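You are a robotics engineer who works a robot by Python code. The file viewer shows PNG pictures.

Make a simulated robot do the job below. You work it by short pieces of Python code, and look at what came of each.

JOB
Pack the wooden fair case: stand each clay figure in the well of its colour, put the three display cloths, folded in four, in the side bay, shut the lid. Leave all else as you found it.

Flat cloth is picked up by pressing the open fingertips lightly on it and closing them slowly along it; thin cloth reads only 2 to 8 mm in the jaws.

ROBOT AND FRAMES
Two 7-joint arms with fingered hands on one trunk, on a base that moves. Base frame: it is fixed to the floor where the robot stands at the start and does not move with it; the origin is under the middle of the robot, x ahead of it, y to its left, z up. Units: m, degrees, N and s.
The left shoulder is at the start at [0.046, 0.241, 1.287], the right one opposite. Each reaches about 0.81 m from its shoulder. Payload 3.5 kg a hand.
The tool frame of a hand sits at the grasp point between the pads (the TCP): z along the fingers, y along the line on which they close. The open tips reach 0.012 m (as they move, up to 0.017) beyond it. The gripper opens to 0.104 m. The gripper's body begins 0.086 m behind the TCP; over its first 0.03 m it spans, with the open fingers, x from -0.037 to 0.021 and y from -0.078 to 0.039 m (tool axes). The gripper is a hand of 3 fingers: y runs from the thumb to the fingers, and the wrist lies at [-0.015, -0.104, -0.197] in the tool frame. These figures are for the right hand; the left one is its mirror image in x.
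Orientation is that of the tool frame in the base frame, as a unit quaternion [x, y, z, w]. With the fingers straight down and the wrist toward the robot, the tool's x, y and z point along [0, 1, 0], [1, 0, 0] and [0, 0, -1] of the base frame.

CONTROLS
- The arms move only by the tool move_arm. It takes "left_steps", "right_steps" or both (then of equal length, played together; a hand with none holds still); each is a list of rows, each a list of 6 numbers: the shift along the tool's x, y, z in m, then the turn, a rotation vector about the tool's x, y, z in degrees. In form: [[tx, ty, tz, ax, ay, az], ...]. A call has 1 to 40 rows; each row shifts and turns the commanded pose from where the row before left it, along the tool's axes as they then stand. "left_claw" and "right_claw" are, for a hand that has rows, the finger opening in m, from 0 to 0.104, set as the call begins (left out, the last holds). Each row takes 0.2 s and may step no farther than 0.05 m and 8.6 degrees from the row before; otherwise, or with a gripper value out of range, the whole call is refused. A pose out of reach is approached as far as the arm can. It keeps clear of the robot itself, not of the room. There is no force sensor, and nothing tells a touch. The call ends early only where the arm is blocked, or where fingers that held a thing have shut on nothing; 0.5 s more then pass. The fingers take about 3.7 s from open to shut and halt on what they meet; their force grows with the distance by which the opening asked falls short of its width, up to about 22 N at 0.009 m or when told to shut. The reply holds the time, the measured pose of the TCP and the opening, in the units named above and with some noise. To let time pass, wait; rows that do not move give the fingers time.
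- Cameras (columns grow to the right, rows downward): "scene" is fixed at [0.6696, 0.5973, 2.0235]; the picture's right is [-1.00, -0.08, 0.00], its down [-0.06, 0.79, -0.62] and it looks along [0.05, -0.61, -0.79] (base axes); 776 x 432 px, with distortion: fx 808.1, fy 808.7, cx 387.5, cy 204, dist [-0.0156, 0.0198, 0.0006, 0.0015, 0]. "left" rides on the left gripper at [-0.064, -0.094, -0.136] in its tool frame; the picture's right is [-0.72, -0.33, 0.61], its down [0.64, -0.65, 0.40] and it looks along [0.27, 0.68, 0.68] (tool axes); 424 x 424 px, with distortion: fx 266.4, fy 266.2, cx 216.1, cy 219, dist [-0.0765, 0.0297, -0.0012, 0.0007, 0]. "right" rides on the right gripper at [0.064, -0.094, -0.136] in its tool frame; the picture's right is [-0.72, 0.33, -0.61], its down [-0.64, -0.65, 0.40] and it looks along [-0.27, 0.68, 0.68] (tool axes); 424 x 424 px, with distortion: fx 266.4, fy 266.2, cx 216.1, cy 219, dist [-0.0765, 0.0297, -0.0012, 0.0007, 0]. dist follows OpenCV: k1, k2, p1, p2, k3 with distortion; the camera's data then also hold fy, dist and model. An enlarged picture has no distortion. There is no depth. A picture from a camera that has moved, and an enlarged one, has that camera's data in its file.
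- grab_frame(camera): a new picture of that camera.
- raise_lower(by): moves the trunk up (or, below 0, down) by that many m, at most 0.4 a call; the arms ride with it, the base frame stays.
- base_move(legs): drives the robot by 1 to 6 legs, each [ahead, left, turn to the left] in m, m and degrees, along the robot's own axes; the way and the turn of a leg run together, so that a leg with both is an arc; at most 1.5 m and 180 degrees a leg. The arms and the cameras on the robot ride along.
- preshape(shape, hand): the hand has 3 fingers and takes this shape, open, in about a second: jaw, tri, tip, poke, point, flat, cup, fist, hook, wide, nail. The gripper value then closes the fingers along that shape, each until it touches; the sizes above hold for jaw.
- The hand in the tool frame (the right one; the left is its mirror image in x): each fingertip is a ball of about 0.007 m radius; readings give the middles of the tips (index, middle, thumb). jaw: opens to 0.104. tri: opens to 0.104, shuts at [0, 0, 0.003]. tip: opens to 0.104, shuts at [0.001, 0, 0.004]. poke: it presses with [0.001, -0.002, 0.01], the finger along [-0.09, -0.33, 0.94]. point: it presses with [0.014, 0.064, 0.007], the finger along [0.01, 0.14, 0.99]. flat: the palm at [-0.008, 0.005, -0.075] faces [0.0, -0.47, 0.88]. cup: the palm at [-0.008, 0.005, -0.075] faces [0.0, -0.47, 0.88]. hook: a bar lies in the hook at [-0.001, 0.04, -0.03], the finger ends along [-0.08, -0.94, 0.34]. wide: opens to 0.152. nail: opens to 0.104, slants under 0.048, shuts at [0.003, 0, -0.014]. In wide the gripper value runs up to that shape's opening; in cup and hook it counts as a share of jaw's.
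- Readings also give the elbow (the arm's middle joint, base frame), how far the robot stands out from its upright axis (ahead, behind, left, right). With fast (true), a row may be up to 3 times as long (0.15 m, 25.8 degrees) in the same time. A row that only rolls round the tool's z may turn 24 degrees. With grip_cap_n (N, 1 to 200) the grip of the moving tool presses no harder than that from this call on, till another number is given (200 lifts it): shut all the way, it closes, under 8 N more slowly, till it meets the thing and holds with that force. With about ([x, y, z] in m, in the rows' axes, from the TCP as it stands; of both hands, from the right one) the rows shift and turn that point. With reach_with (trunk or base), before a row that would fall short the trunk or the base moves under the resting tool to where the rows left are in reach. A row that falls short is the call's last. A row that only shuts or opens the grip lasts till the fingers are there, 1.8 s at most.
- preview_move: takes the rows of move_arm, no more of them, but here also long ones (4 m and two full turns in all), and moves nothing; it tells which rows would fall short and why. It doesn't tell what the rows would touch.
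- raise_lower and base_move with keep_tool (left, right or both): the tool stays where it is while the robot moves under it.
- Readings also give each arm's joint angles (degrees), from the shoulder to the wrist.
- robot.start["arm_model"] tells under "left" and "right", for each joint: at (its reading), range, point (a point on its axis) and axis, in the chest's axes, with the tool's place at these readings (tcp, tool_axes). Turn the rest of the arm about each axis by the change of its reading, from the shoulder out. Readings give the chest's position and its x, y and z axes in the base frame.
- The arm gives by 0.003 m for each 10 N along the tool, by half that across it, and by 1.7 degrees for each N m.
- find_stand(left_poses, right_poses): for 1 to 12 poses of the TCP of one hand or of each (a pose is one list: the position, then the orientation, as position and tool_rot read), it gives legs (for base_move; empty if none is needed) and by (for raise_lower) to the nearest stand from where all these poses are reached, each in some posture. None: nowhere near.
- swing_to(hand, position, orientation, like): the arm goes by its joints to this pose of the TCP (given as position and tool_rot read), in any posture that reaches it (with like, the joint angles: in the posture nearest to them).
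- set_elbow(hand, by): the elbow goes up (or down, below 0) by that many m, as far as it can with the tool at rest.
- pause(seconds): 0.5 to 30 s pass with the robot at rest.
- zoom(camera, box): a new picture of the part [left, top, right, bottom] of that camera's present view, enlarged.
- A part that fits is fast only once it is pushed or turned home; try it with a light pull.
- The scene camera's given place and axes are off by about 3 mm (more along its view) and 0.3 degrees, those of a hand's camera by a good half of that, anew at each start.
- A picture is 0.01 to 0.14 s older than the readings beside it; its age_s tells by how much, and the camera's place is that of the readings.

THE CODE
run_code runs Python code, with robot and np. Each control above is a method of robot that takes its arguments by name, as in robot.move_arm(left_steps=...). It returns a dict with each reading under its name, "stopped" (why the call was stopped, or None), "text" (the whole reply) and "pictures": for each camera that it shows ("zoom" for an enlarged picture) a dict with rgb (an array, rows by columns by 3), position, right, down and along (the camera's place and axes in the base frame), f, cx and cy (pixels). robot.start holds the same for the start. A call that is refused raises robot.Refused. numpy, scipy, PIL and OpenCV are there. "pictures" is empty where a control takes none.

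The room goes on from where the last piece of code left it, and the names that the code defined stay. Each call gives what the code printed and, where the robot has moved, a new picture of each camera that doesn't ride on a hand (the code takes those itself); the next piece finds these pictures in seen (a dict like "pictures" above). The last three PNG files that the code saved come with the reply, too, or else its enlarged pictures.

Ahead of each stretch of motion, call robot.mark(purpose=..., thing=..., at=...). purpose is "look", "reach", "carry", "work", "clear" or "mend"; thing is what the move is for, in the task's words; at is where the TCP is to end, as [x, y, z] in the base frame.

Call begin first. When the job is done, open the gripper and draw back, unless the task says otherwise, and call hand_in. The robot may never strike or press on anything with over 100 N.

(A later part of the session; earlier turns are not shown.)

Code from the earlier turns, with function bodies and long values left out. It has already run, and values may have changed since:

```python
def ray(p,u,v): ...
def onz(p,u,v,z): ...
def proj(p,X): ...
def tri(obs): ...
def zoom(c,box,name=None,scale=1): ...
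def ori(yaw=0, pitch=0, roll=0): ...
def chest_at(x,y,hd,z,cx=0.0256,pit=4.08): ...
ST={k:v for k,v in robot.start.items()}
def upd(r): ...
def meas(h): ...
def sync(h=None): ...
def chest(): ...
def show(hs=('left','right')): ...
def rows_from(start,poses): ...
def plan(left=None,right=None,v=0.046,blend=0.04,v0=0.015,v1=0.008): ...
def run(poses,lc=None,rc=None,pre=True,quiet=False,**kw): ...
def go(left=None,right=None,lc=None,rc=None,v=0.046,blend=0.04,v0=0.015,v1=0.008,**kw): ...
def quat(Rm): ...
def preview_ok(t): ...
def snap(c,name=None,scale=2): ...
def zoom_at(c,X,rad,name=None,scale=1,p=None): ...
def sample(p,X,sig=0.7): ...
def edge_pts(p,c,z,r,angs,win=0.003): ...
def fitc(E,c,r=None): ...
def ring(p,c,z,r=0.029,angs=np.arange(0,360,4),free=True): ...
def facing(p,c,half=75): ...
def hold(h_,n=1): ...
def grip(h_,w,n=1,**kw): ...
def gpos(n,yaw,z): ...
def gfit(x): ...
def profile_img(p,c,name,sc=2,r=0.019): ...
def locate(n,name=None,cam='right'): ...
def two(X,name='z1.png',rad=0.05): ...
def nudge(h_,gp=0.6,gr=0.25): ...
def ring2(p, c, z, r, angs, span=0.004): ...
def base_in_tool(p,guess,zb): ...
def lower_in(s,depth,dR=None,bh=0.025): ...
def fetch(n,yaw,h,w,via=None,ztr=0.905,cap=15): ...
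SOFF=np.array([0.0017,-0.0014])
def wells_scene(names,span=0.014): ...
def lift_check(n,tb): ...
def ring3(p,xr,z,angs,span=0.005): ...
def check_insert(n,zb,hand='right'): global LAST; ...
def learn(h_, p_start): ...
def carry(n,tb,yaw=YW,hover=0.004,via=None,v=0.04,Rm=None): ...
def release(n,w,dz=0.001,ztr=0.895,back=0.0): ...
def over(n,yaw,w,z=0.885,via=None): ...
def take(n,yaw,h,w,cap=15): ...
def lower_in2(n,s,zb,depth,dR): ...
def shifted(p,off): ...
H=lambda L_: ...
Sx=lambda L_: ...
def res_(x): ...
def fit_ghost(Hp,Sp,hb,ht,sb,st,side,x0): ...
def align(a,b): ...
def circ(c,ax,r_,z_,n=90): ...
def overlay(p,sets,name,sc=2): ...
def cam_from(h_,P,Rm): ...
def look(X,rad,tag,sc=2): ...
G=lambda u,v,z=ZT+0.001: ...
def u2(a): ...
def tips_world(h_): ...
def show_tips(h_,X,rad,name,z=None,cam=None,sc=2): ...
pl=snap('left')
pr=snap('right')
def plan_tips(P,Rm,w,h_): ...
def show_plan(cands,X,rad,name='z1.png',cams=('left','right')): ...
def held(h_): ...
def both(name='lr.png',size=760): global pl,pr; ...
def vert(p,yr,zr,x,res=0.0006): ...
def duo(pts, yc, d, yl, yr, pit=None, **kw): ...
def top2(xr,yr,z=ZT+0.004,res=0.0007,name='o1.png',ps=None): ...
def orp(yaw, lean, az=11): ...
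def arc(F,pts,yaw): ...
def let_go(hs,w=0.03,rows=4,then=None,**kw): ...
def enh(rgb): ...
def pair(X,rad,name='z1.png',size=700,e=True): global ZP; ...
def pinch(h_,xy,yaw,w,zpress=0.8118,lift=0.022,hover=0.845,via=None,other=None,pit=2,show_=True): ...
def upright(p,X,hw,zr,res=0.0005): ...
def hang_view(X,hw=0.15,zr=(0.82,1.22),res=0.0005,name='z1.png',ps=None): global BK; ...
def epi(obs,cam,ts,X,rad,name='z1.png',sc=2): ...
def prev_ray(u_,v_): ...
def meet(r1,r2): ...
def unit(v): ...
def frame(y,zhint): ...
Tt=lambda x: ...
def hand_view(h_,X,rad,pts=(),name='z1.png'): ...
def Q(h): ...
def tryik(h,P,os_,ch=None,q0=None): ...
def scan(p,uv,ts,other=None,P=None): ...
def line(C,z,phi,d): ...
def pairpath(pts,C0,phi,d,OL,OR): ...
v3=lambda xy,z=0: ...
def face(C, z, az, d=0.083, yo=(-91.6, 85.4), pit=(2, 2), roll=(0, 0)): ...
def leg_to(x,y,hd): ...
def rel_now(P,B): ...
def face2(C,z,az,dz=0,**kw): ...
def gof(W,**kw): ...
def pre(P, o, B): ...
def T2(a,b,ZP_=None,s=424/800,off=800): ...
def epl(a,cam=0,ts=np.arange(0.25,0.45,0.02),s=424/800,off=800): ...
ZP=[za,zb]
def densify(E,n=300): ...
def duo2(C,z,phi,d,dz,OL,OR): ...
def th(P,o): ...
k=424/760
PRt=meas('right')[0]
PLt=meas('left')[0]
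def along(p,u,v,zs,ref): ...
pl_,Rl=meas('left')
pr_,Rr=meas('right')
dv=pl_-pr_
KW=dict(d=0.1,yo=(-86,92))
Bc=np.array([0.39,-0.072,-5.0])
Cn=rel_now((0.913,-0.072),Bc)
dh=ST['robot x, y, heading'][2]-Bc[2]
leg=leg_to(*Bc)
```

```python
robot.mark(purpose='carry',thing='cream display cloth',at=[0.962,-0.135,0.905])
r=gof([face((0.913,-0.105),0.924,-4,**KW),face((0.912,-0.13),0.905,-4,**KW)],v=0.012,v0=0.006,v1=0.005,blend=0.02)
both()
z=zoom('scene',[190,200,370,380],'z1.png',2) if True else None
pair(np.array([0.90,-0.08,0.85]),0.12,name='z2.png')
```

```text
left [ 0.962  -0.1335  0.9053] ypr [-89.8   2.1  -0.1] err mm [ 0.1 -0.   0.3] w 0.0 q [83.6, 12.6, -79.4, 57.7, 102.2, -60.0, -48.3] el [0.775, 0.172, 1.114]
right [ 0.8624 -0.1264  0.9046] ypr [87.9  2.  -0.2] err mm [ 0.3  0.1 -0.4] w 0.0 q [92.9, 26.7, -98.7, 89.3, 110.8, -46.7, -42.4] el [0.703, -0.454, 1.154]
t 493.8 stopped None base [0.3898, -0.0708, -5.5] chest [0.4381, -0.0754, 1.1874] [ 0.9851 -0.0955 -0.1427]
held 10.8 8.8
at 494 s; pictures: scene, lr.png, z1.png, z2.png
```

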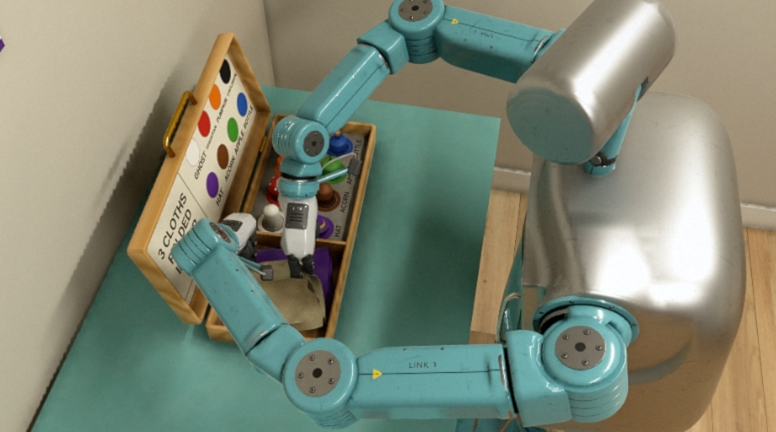

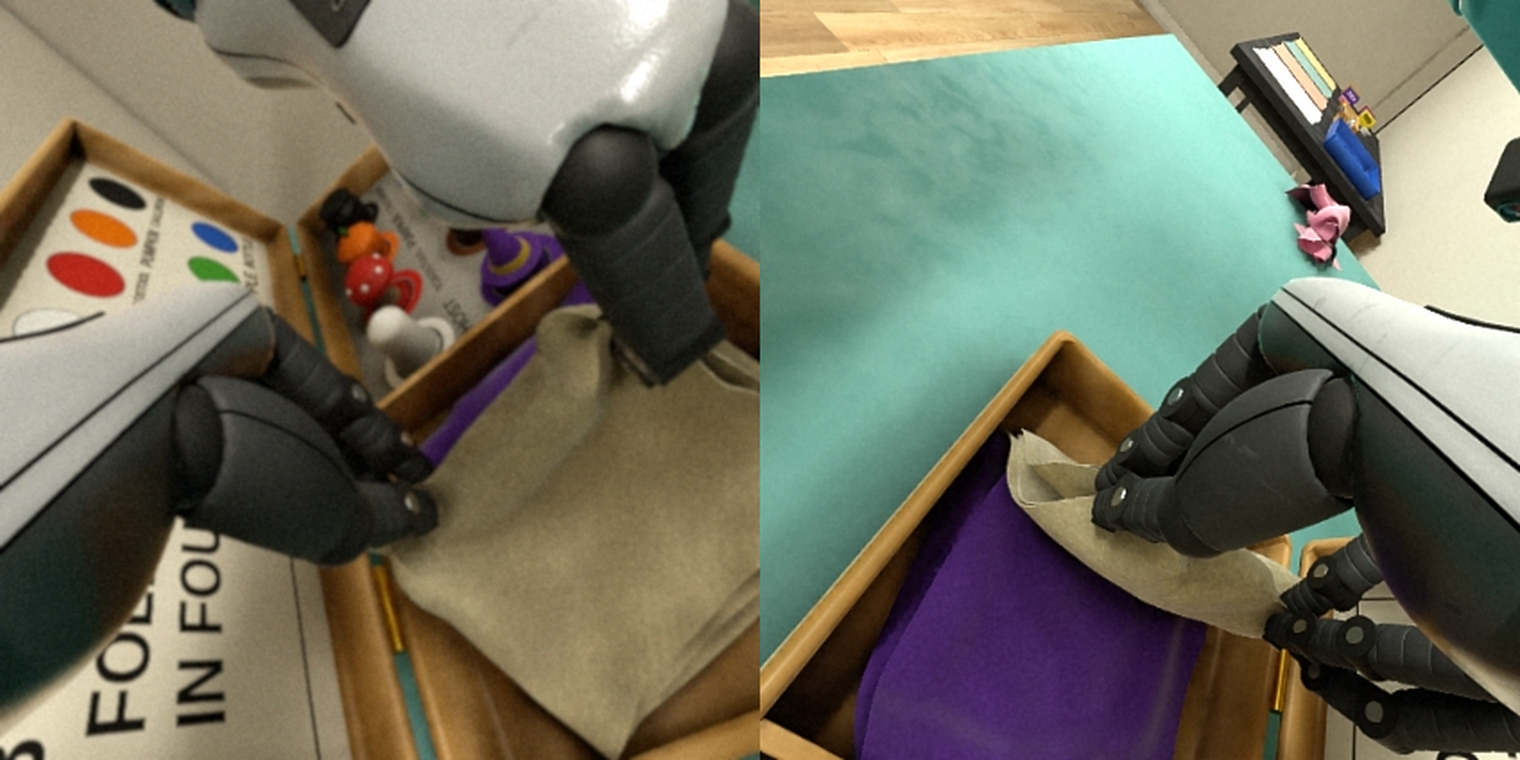

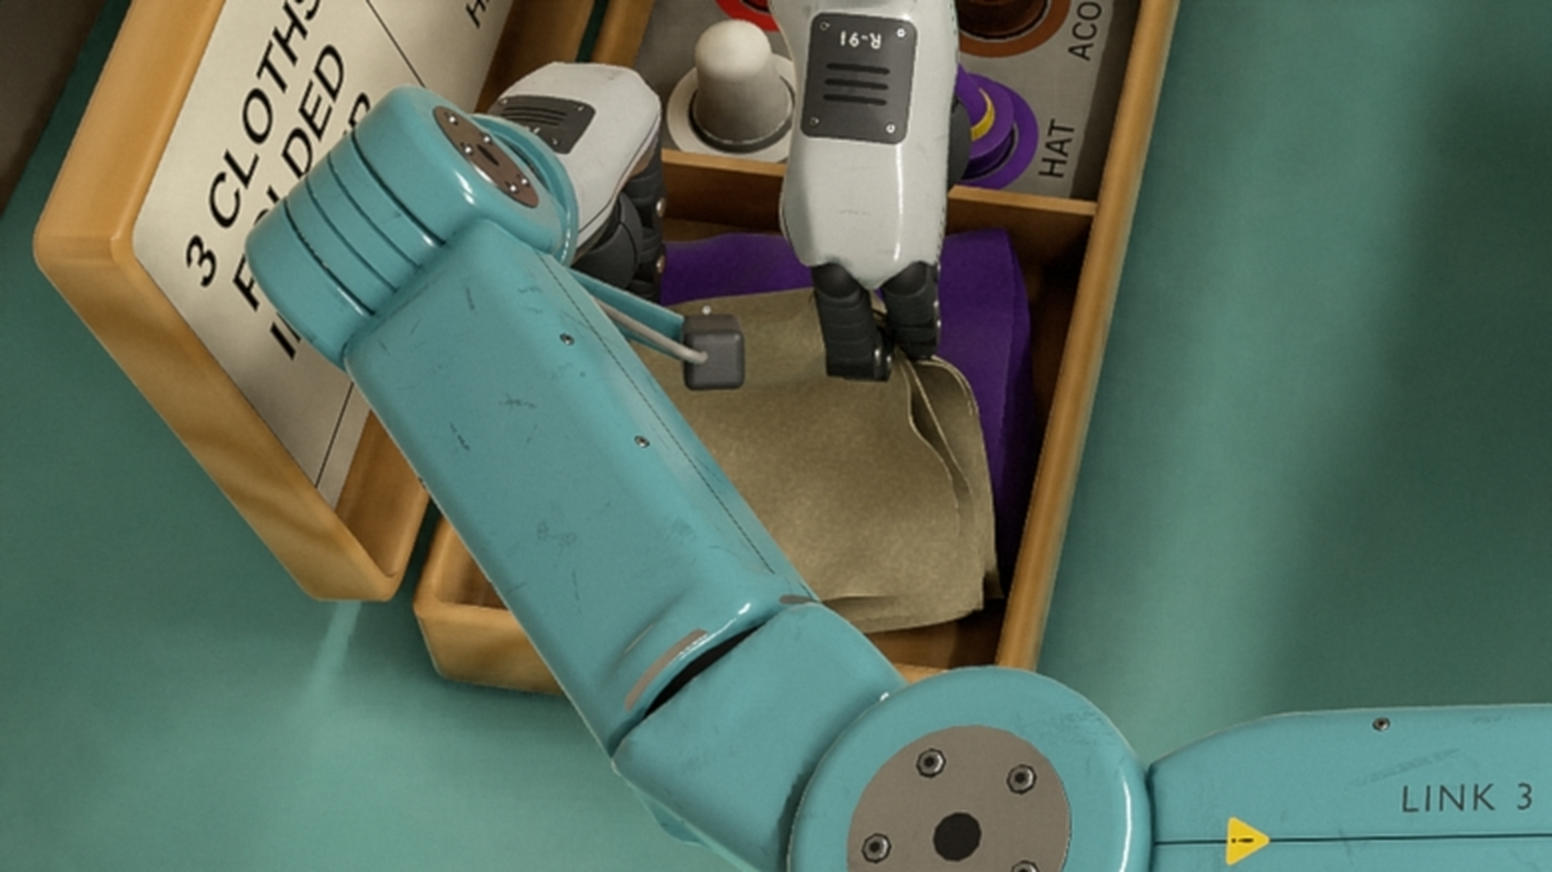

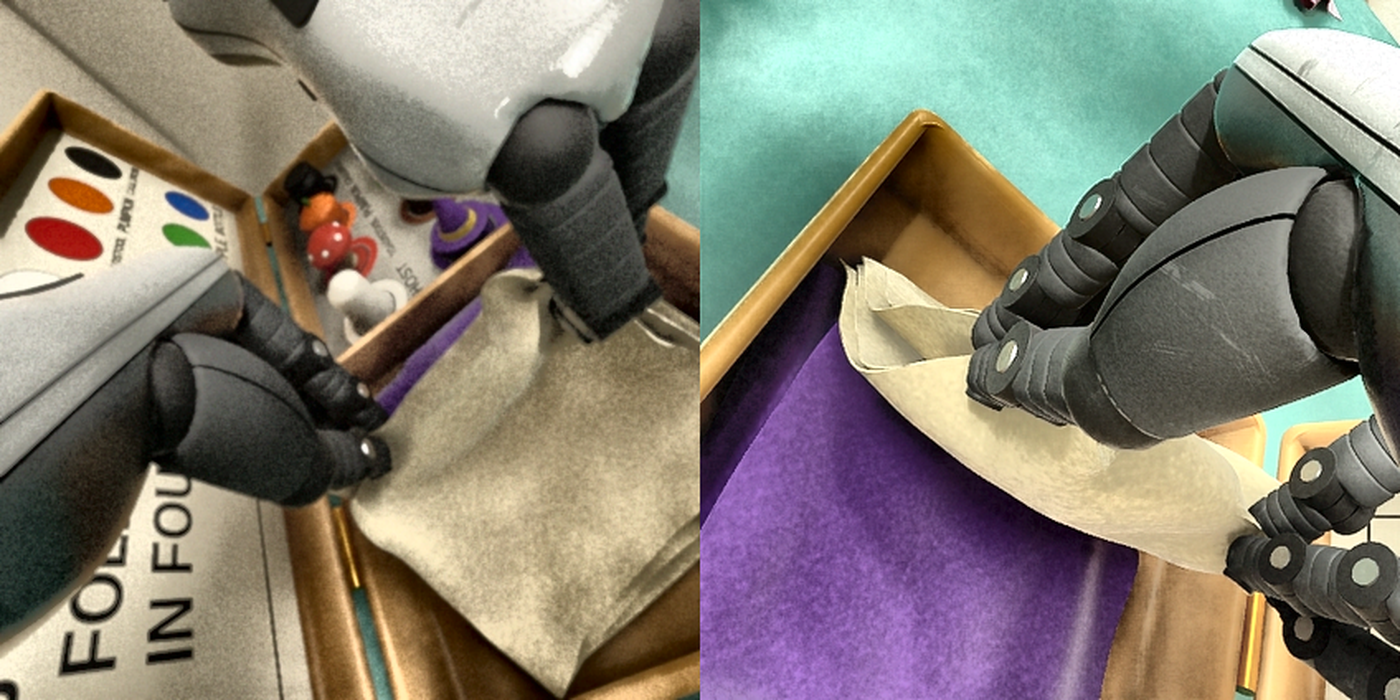

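```python
robot.mark(purpose='carry',thing='cream display cloth',at=[0.96,-0.19,0.843])
r=gof([face((0.912,-0.158),0.885,-4,**KW),face((0.911,-0.177),0.862,-4,**KW),face((0.910,-0.186),0.844,-4,**KW)],v=0.012,v0=0.006,v1=0.004,blend=0.015)
both()
z=zoom('scene',[190,200,370,380],'z1.png',1.2)
pair(np.array([0.90,-0.13,0.83]),0.11,name='z2.png')
```

```text
left [ 0.96   -0.1899  0.8437] ypr [-89.8   2.1  -0.1] err mm [ 0.1 -0.4 -0.3] w 0.0 q [78.5, -2.7, -78.4, 36.2, 101.3, -56.6, -58.1] el [0.76, 0.093, 1.089]
right [ 0.861  -0.1826  0.8441] ypr [87.9  2.  -0.2] err mm [ 0.9 -0.1  0.1] w 0.0 q [85.4, 32.9, -99.0, 86.7, 112.0, -45.5, -54.6] el [0.681, -0.481, 1.121]
t 495.9 stopped None base [0.3898, -0.0708, -5.5] chest [0.438, -0.0756, 1.1878] [ 0.9852 -0.0955 -0.1424]
held 10.2 8.8
at 496 s; pictures: scene, lr.png, z1.png, z2.png
```

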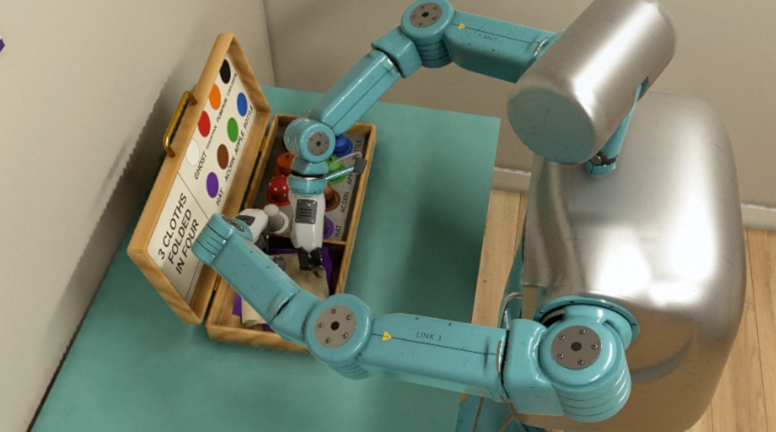

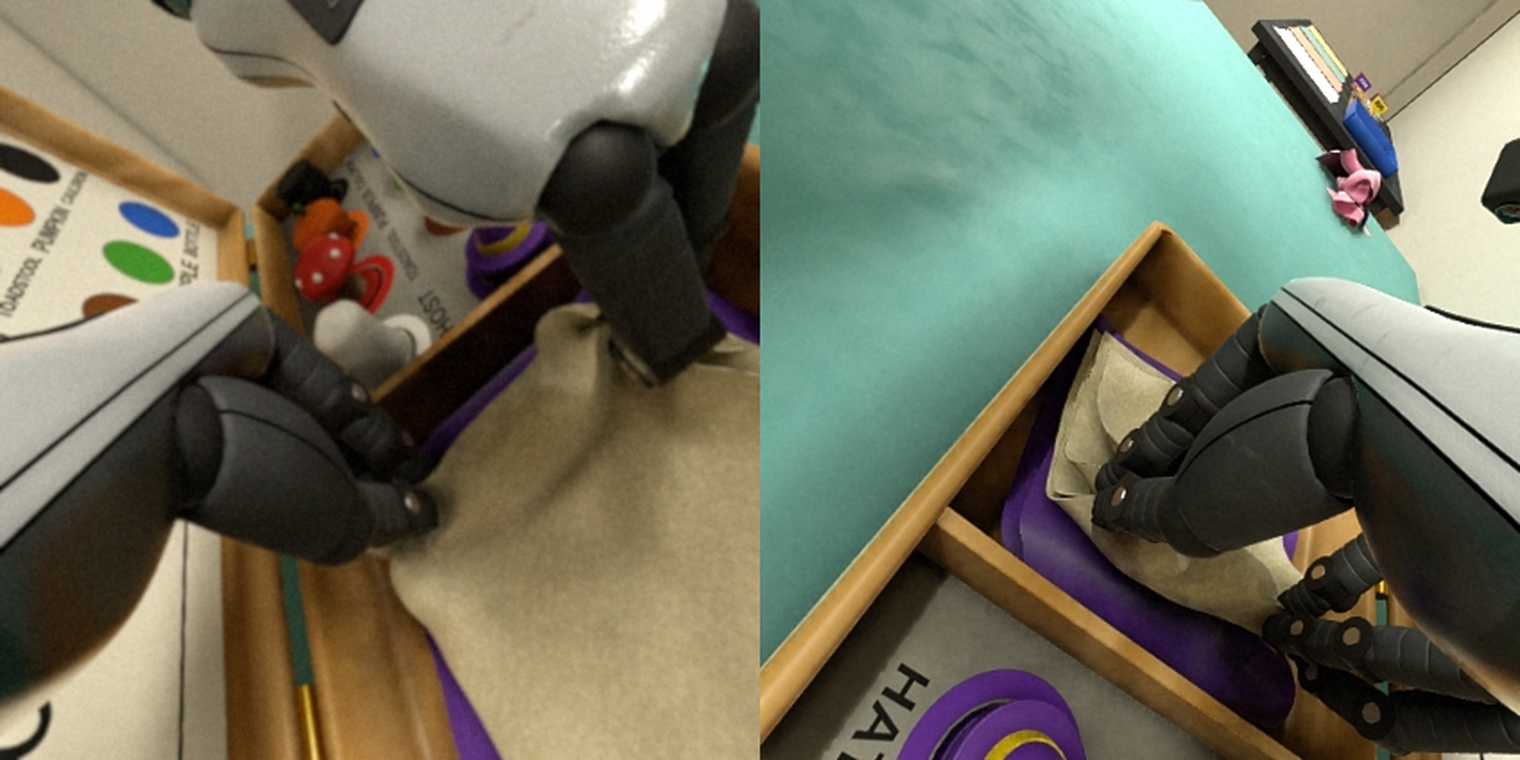

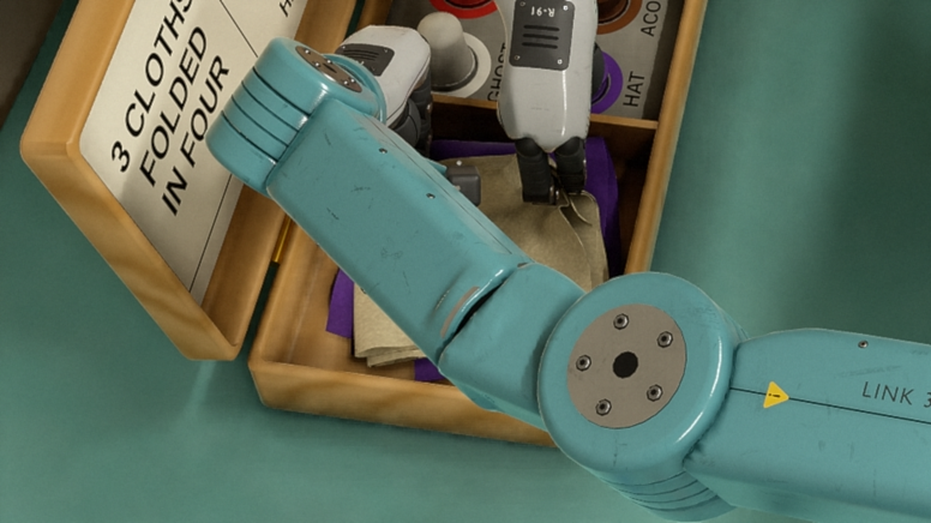

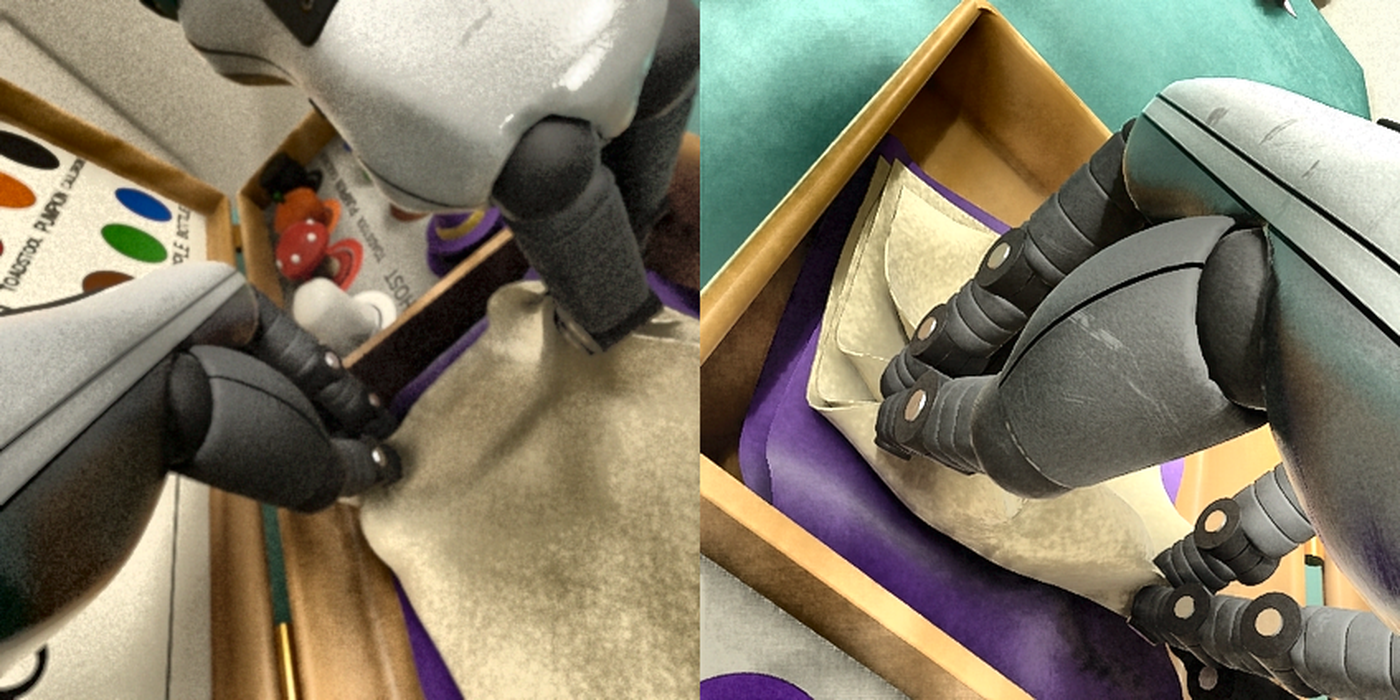

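```python
robot.mark(purpose='clear',thing='cream display cloth',at=[0.955,-0.195,0.94])
W=[face((0.910,-0.194),0.853,-4,**KW),face((0.909,-0.203),0.872,-4,**KW),face((0.905,-0.19),0.94,-4,**KW)]
r=let_go(['left','right'],w=0.028,rows=5,then=dict(left=[w[0] for w in W],right=[w[1] for w in W],v=0.016,blend=0.012))
both()
z=zoom('scene',[190,200,370,380],'z1.png',1.2)
pair(np.array([0.90,-0.14,0.83]),0.11,name='z2.png')
```

```text
left [ 0.9552 -0.1939  0.9406] ypr [-89.8   2.1  -0.1] err mm [ 0.3 -0.4  0.6] w 0.0288 q [88.0, 2.9, -79.6, 50.6, 102.1, -61.0, -44.3] el [0.777, 0.12, 1.136]
right [ 0.8557 -0.1863  0.9401] ypr [87.9  2.  -0.2] err mm [0.6 0.2 0.1] w 0.0286 q [95.9, 37.0, -96.3, 95.0, 114.6, -52.3, -46.2] el [0.676, -0.5, 1.171]
t 499.8 stopped None base [0.3898, -0.0708, -5.5] chest [0.4383, -0.0756, 1.1873] [ 0.9851 -0.0955 -0.1429]
at 500 s; pictures: scene, lr.png, z1.png, z2.png
```

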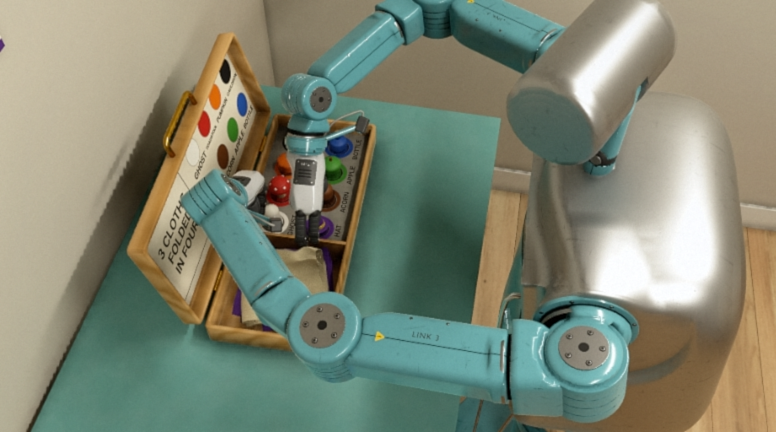

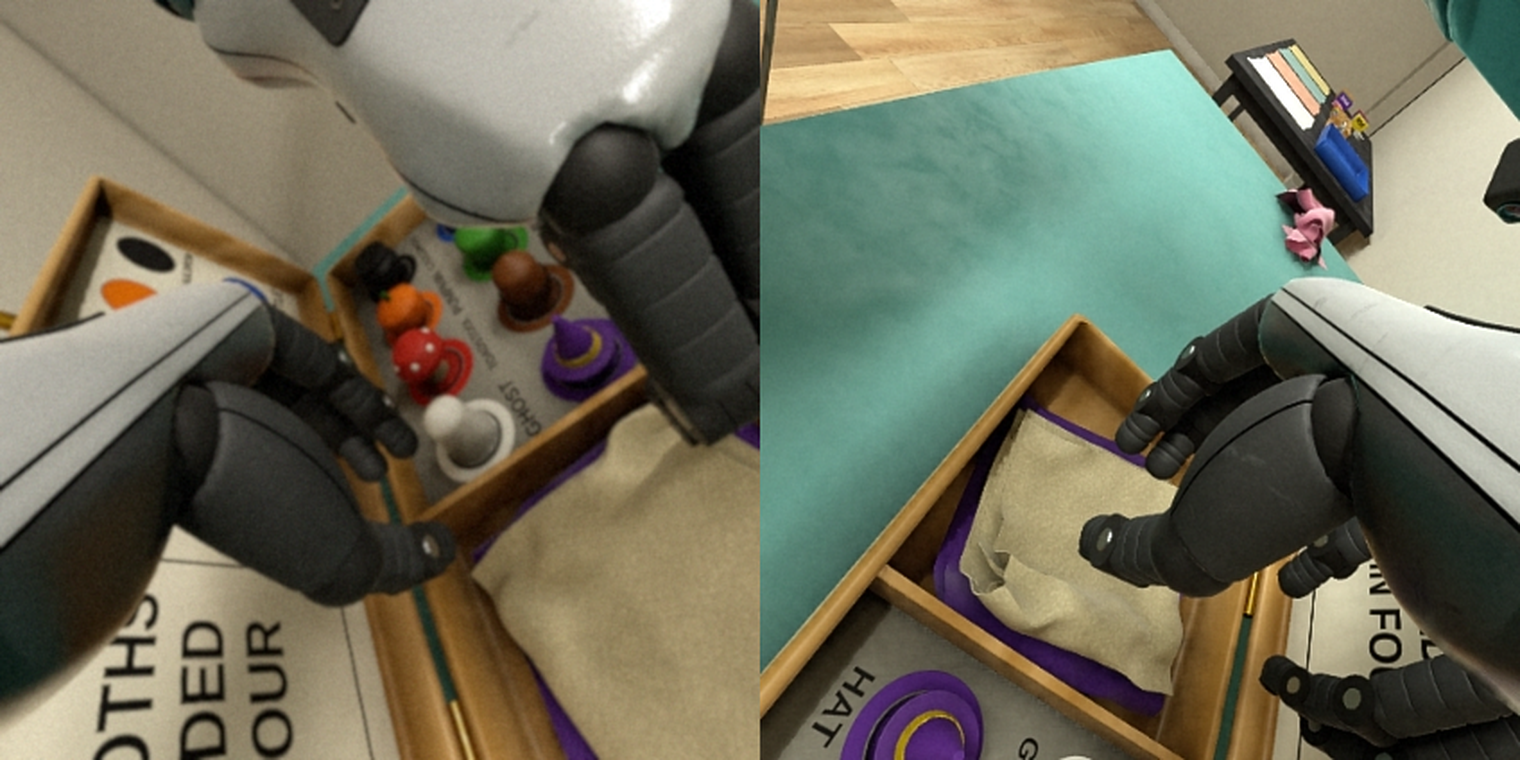

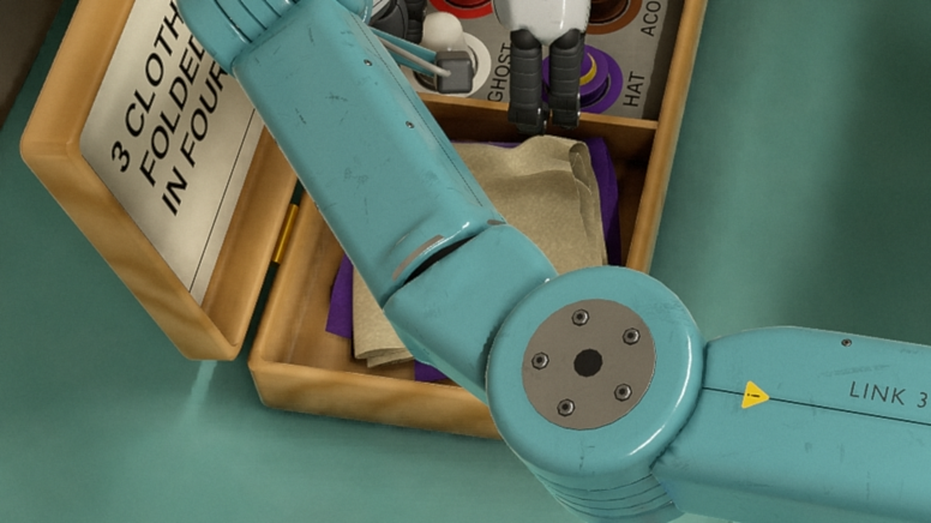

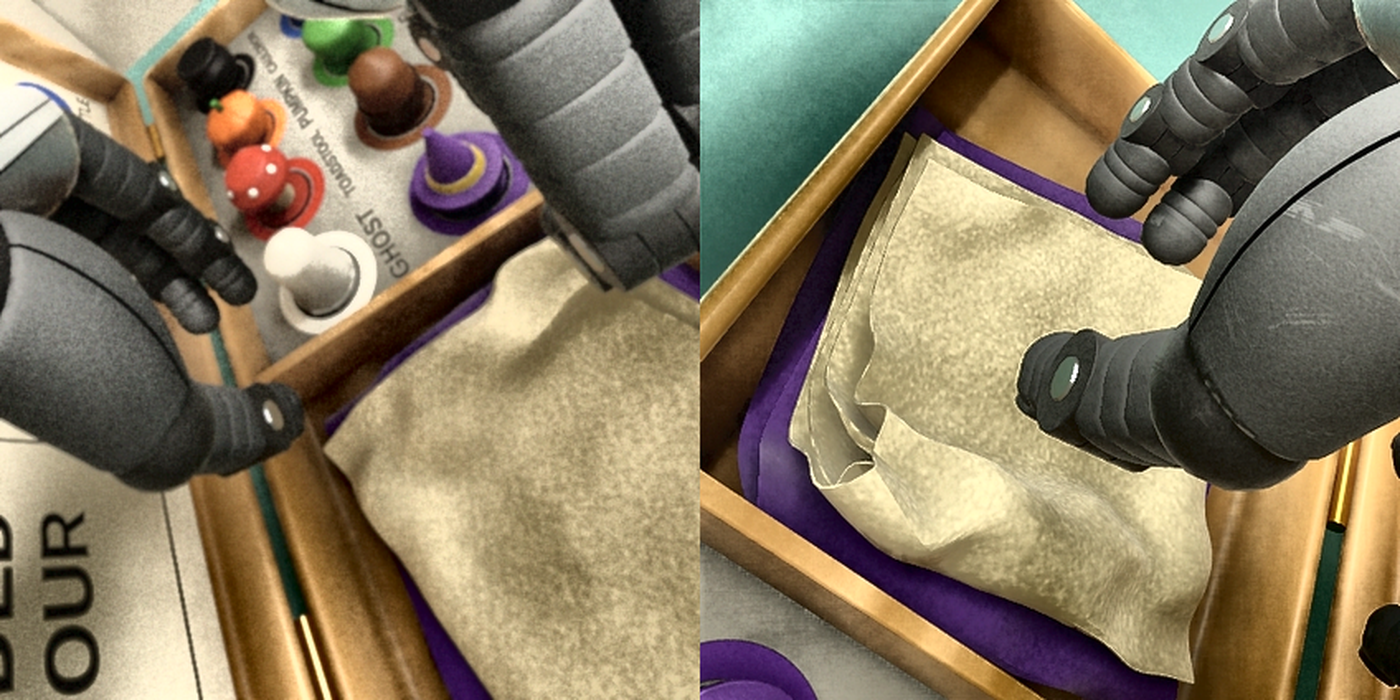

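```python
s=ZP[0]['rgb'].shape[0]/700
def T7(a,b): return tri([(ZP[0],a[0]*s,a[1]*s),(ZP[1],(b[0]-700)*s,b[1]*s)])
print('tube end of fold',T7((325,455),(1190,682)))
print('bulge',T7((497,272),(925,548)))
zs=zoom('scene',[220,220,350,350],'z1.png',1.2)
sc=shifted(zs,SOFF); print(zs['rgb'].shape)
for nm,(u,v) in dict(corner=(925,138),corner2=(905,133),foldfront=(815,485),bulgefront=(885,408)).items():
    print(nm,[np.round(onz(ZP[1],(u-700)*s,v*s,z),3).tolist() for z in (0.82,0.835,0.85)])
```

```text
tube end of fold (array([ 0.9964, -0.2043,  0.8175]), [0.0012, 0.0012])
bulge (array([ 0.8845, -0.2162,  0.84  ]), [0.0013, 0.0013])
(436, 776, 3)
corner [[0.829, -0.099, 0.82], [0.827, -0.11, 0.835], [0.824, -0.121, 0.85]]
corner2 [[0.823, -0.103, 0.82], [0.821, -0.113, 0.835], [0.819, -0.124, 0.85]]
foldfront [[0.855, -0.21, 0.82], [0.851, -0.214, 0.835], [0.847, -0.219, 0.85]]
bulgefront [[0.862, -0.184, 0.82], [0.858, -0.189, 0.835], [0.853, -0.195, 0.85]]
at 500 s; pictures: z1.png
```

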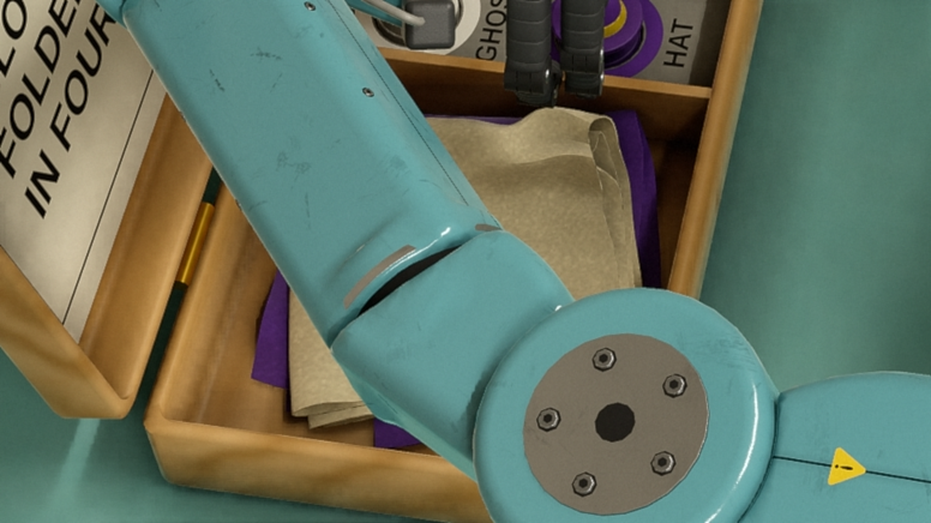

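```python
robot.mark(purpose='reach',thing='pink display cloth',at=[0.98,0.58,0.96])
leg=leg_to(0.405,0.33,0.0); print(leg)
r=upd(robot.base_move(legs=[leg])); sync(); show(('left','right'))
ch=chest()
tryik('left',[0.99,0.60,0.96],[(0,15,0),(-10,15,0),(10,15,0)],ch)
tryik('right',[0.92,0.36,0.99],[(40,20,0),(30,20,0),(50,15,0)],ch)
```

```text
[-0.004048692732559822, 0.401221730140162, 5.5]
left [0.9788 0.2488 0.9401] ypr [-84.2   2.1  -0.1] err mm [0. 0. 0.] w 0.0288 q [88.0, 3.0, -79.7, 50.6, 102.1, -61.0, -44.3] el [0.771, 0.544, 1.136]
right [0.879  0.2461 0.9399] ypr [93.6  1.9 -0.2] err mm [0. 0. 0.] w 0.0286 q [95.9, 37.1, -96.3, 95.0, 114.6, -52.3, -46.3] el [0.73, -0.084, 1.171]
t 502.5 stopped None base [0.4092, 0.3151, 0.0] chest [0.4529, 0.3162, 1.1873] [ 0.9897  0.0006 -0.1428]
l [0.99 0.6  0.96] (0, 15, 0) [ 64.  58. -59. 111.  34. -63.  55.] e 0.0 m 33 el [0.63 0.8  1.1 ]
l [0.99 0.6  0.96] (-10, 15, 0) [ 63.  61. -57. 109.  43. -54.  41.] e 0.0 m 35 el [0.62 0.81 1.1 ]
l [0.99 0.6  0.96] (10, 15, 0) [ 65.  54. -60. 112.  27. -74.  65.] e 0.0 m 32 el [0.64 0.79 1.09]
r [0.92 0.36 0.99] (40, 20, 0) [ 72.  23. -69. 112.  33. -64.  45.] e 0.0 m 32 el [ 0.74 -0.02  1.07]
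r [0.92 0.36 0.99] (30, 20, 0) [ 73.  20. -71. 113.  24. -74.  56.] e 0.0 m 31 el [ 0.74 -0.    1.07]
r [0.92 0.36 0.99] (50, 15, 0) [ 81.  25. -75. 106.  51. -55.  33.] e 0.0 m 38 el [ 0.75 -0.03  1.11]
at 503 s; pictures: scene
```

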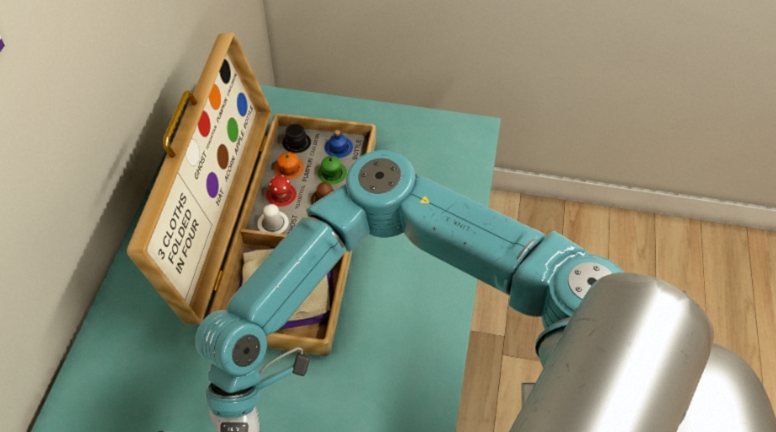

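```python
robot.mark(purpose='reach',thing='pink display cloth',at=[1.0,0.63,0.93])
r=go(left=[(np.r_[0.98,0.44,0.945],ori(-45,5)),(np.r_[1.0,0.63,0.93],ori(0,6))],right=[(np.r_[0.92,0.38,0.95],ori(48,12))],lc=0.04,rc=0.042)
both()
pair(np.array([1.07,0.60,0.815]),0.13,size=800)
```

```text
left [1.0003 0.6288 0.9299] ypr [-0.1  5.8  0. ] err mm [ 0.3 -1.2 -0.1] w 0.0394 q [84.1, 59.2, -84.3, 99.5, 49.2, -54.2, 52.2] el [0.6459, 0.801, 1.144]
right [0.9202 0.3788 0.9502] ypr [47.9 12.1  0.1] err mm [ 0.2 -1.2  0.2] w 0.0412 q [96.5, 20.7, -100.0, 101.3, 48.6, -42.4, 53.0] el [0.765, -0.004, 1.171]
t 506.5 stopped None base [0.4092, 0.3155, 0.0] chest [0.4527, 0.3161, 1.1877] [ 0.9898  0.0006 -0.1424]
at 506 s; pictures: scene, lr.png, z1.png
```

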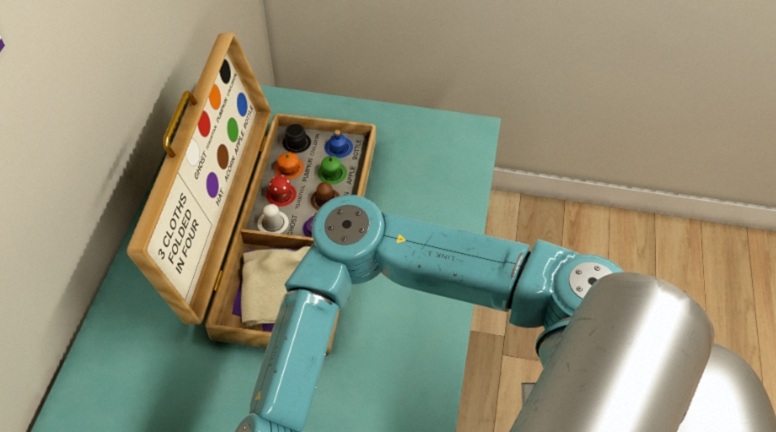

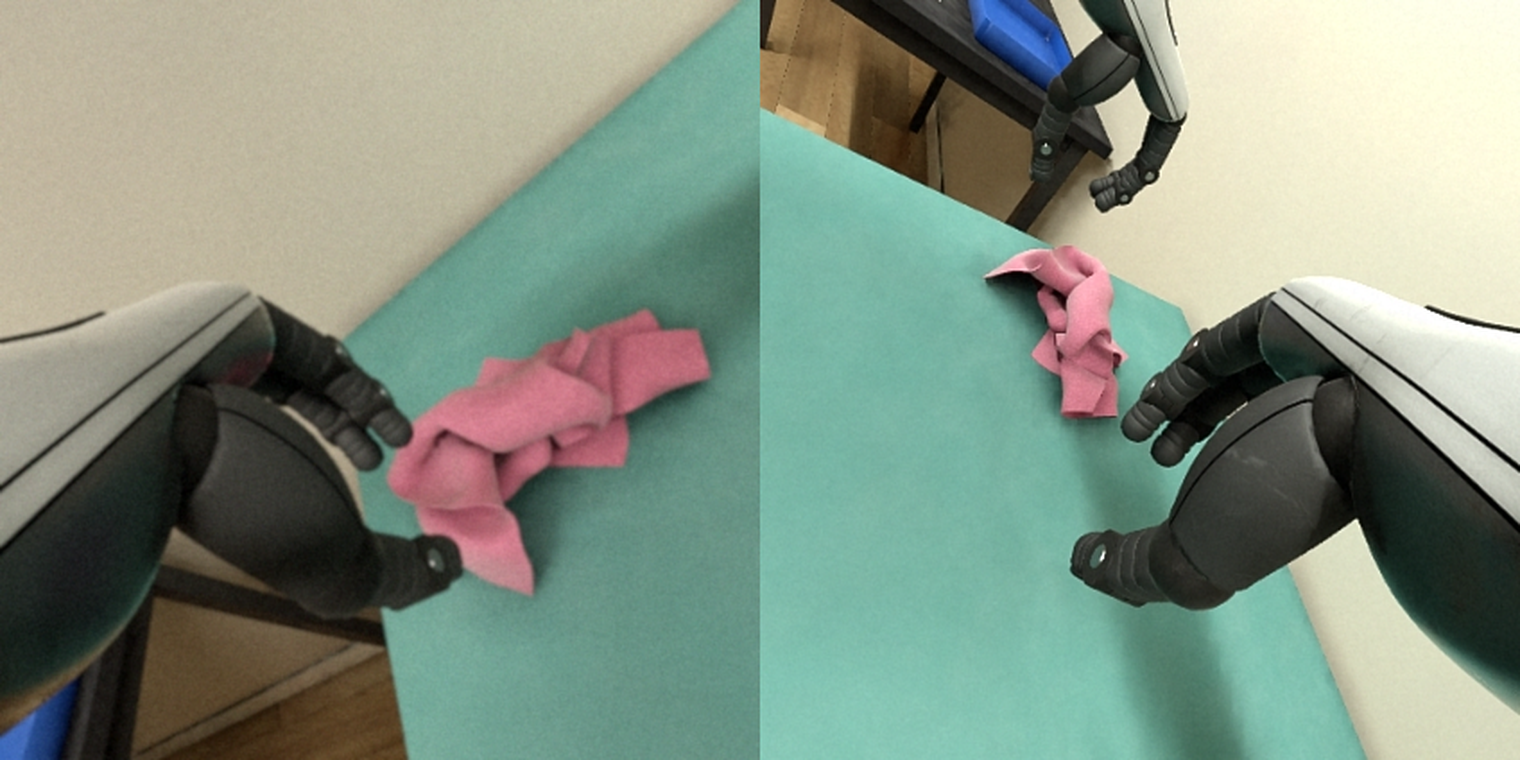

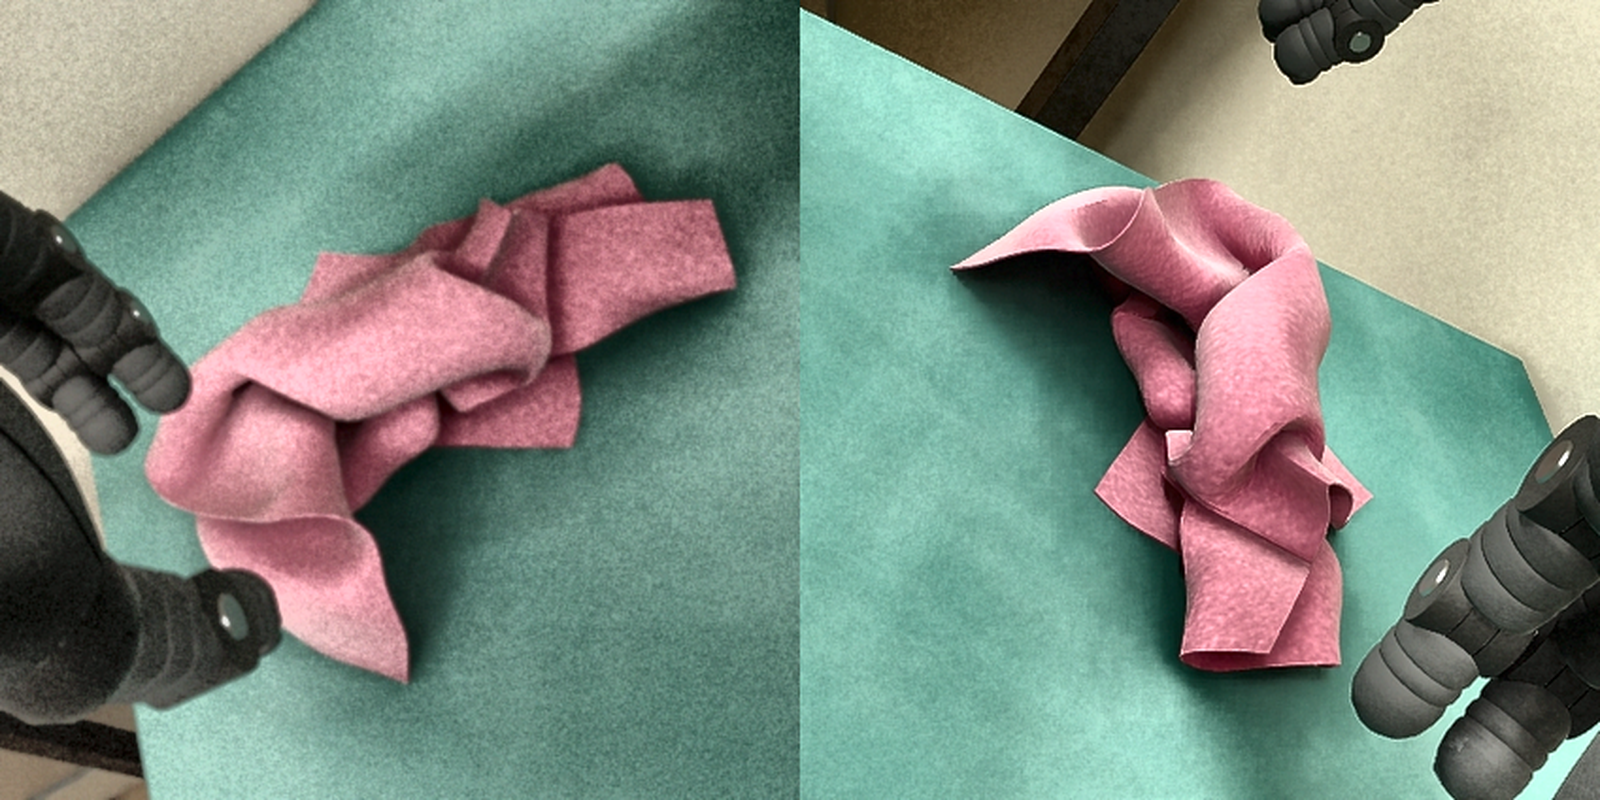

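```python
print('corner A',T2((408,682),(952,268)))
print('corner B',T2((574,447),(1095,490)))
print('corner C',T2((712,199),(1272,652)))
print('fold end',T2((735,289),(1183,654)))
print('low end',T2((617,163),(1339,664)))
print('corner D',T2((321,252),(1372,496)))
print('S bend',T2((352,518),(1095,250)))
pair(np.array([1.01,0.655,0.825]),0.06,size=800)
```

```text
corner A (array([0.9953, 0.647 , 0.7998]), [0.0002, 0.0002])
corner B (array([1.0246, 0.5661, 0.8011]), [0.0003, 0.0003])
corner C (array([1.046 , 0.4945, 0.8282]), [0.0003, 0.0003])
fold end (array([1.032 , 0.5047, 0.8081]), [0.0001, 0.0001])
low end (array([1.0829, 0.4987, 0.8194]), [0.0008, 0.0008])
corner D (array([1.1591, 0.5908, 0.8005]), [0.0012, 0.0012])
S bend (array([1.0207, 0.6262, 0.841 ]), [0.004, 0.004])
at 506 s; pictures: z1.png
```

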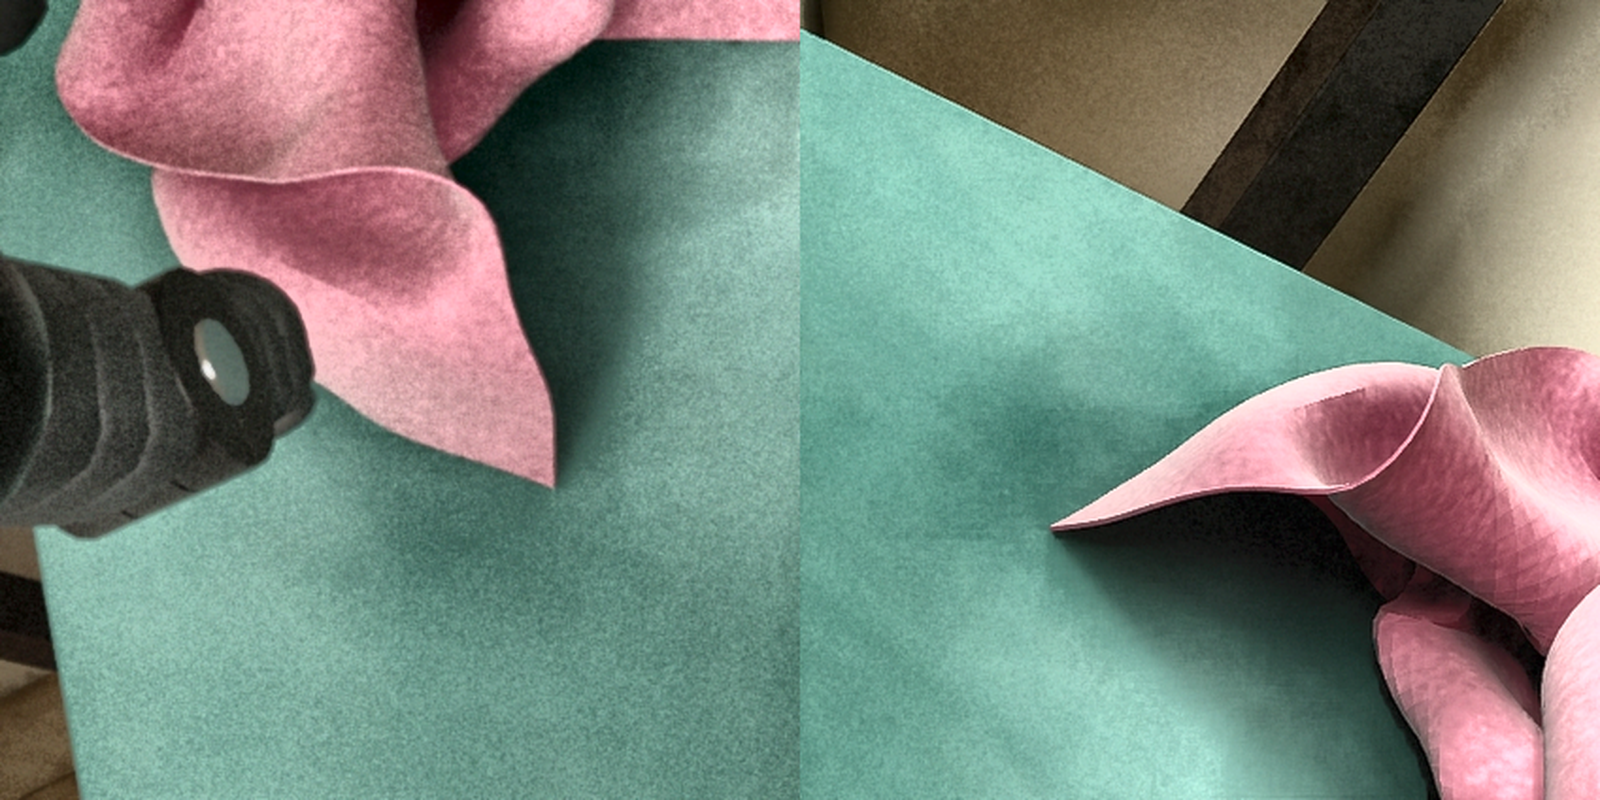

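```python
def cross_poly(a,poly,cam=0,s=424/800,off=800,tr=(0.15,0.45)):
    o,d=ray(ZP[cam],(a[0]-off*cam)*s,a[1]*s); out=[]
    ts=np.arange(tr[0],tr[1],0.0005); X=o+ts[:,None]*d
    uv=proj(ZP[1-cam],X)/s+[off*(1-cam),0]
    poly=np.array(poly,float); D=[]
    pts=np.vstack([np.linspace(poly[i],poly[i+1],40) for i in range(len(poly)-1)])
    dd=np.linalg.norm(uv[:,None]-pts[None],axis=2).min(1)
    for i in range(1,len(ts)-1):
        if dd[i]<6 and dd[i]<=dd[i-1] and dd[i]<dd[i+1]: out.append((X[i].round(4).tolist(),uv[i].round(0).tolist()))
    return out
E1=[(1052,528),(1140,508),(1230,491),(1340,488),(1400,460),(1430,415),(1445,368)]
E2=[(1052,528),(1120,487),(1180,445),(1260,392),(1320,370),(1380,362),(1440,368)]
print(T2((555,488),(1052,528)))
for a in [(553,440),(552,400),(528,330),(502,255),(470,190),(400,168),(270,182)]: print('R',a,cross_poly(a,E1))
for a in [(480,460),(400,430),(320,385),(185,265),(152,180)]: print('L',a,cross_poly(a,E2))
```

```text
(array([0.9953, 0.6474, 0.799 ]), [0.0001, 0.0001])
R (553, 440) [([0.9969, 0.6404, 0.8102], [1106.0, 516.0])]
R (552, 400) [([0.998, 0.6348, 0.8192], [1150.0, 506.0])]
R (528, 330) [([1.0031, 0.6294, 0.8308], [1228.0, 491.0])]
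R (502, 255) [([1.0105, 0.6249, 0.8392], [1306.0, 490.0])]
R (470, 190) [([1.0155, 0.6213, 0.8499], [1380.0, 469.0])]
R (400, 168) [([1.0206, 0.6267, 0.8571], [1426.0, 420.0])]
R (270, 182) []
L (480, 460) [([1.0046, 0.6558, 0.8009], [1102.0, 498.0])]
L (400, 430) [([1.0146, 0.6649, 0.8043], [1157.0, 460.0])]
L (320, 385) [([1.0239, 0.6707, 0.8145], [1231.0, 411.0])]
L (185, 265) [([1.0489, 0.6788, 0.8292], [1394.0, 363.0])]
L (152, 180) []
at 506 s; pictures: none, as the robot has not moved
```

```python
pair(np.array([1.055,0.52,0.82]),0.05,size=800)
```

```text
at 506 s; pictures: z1.png
```

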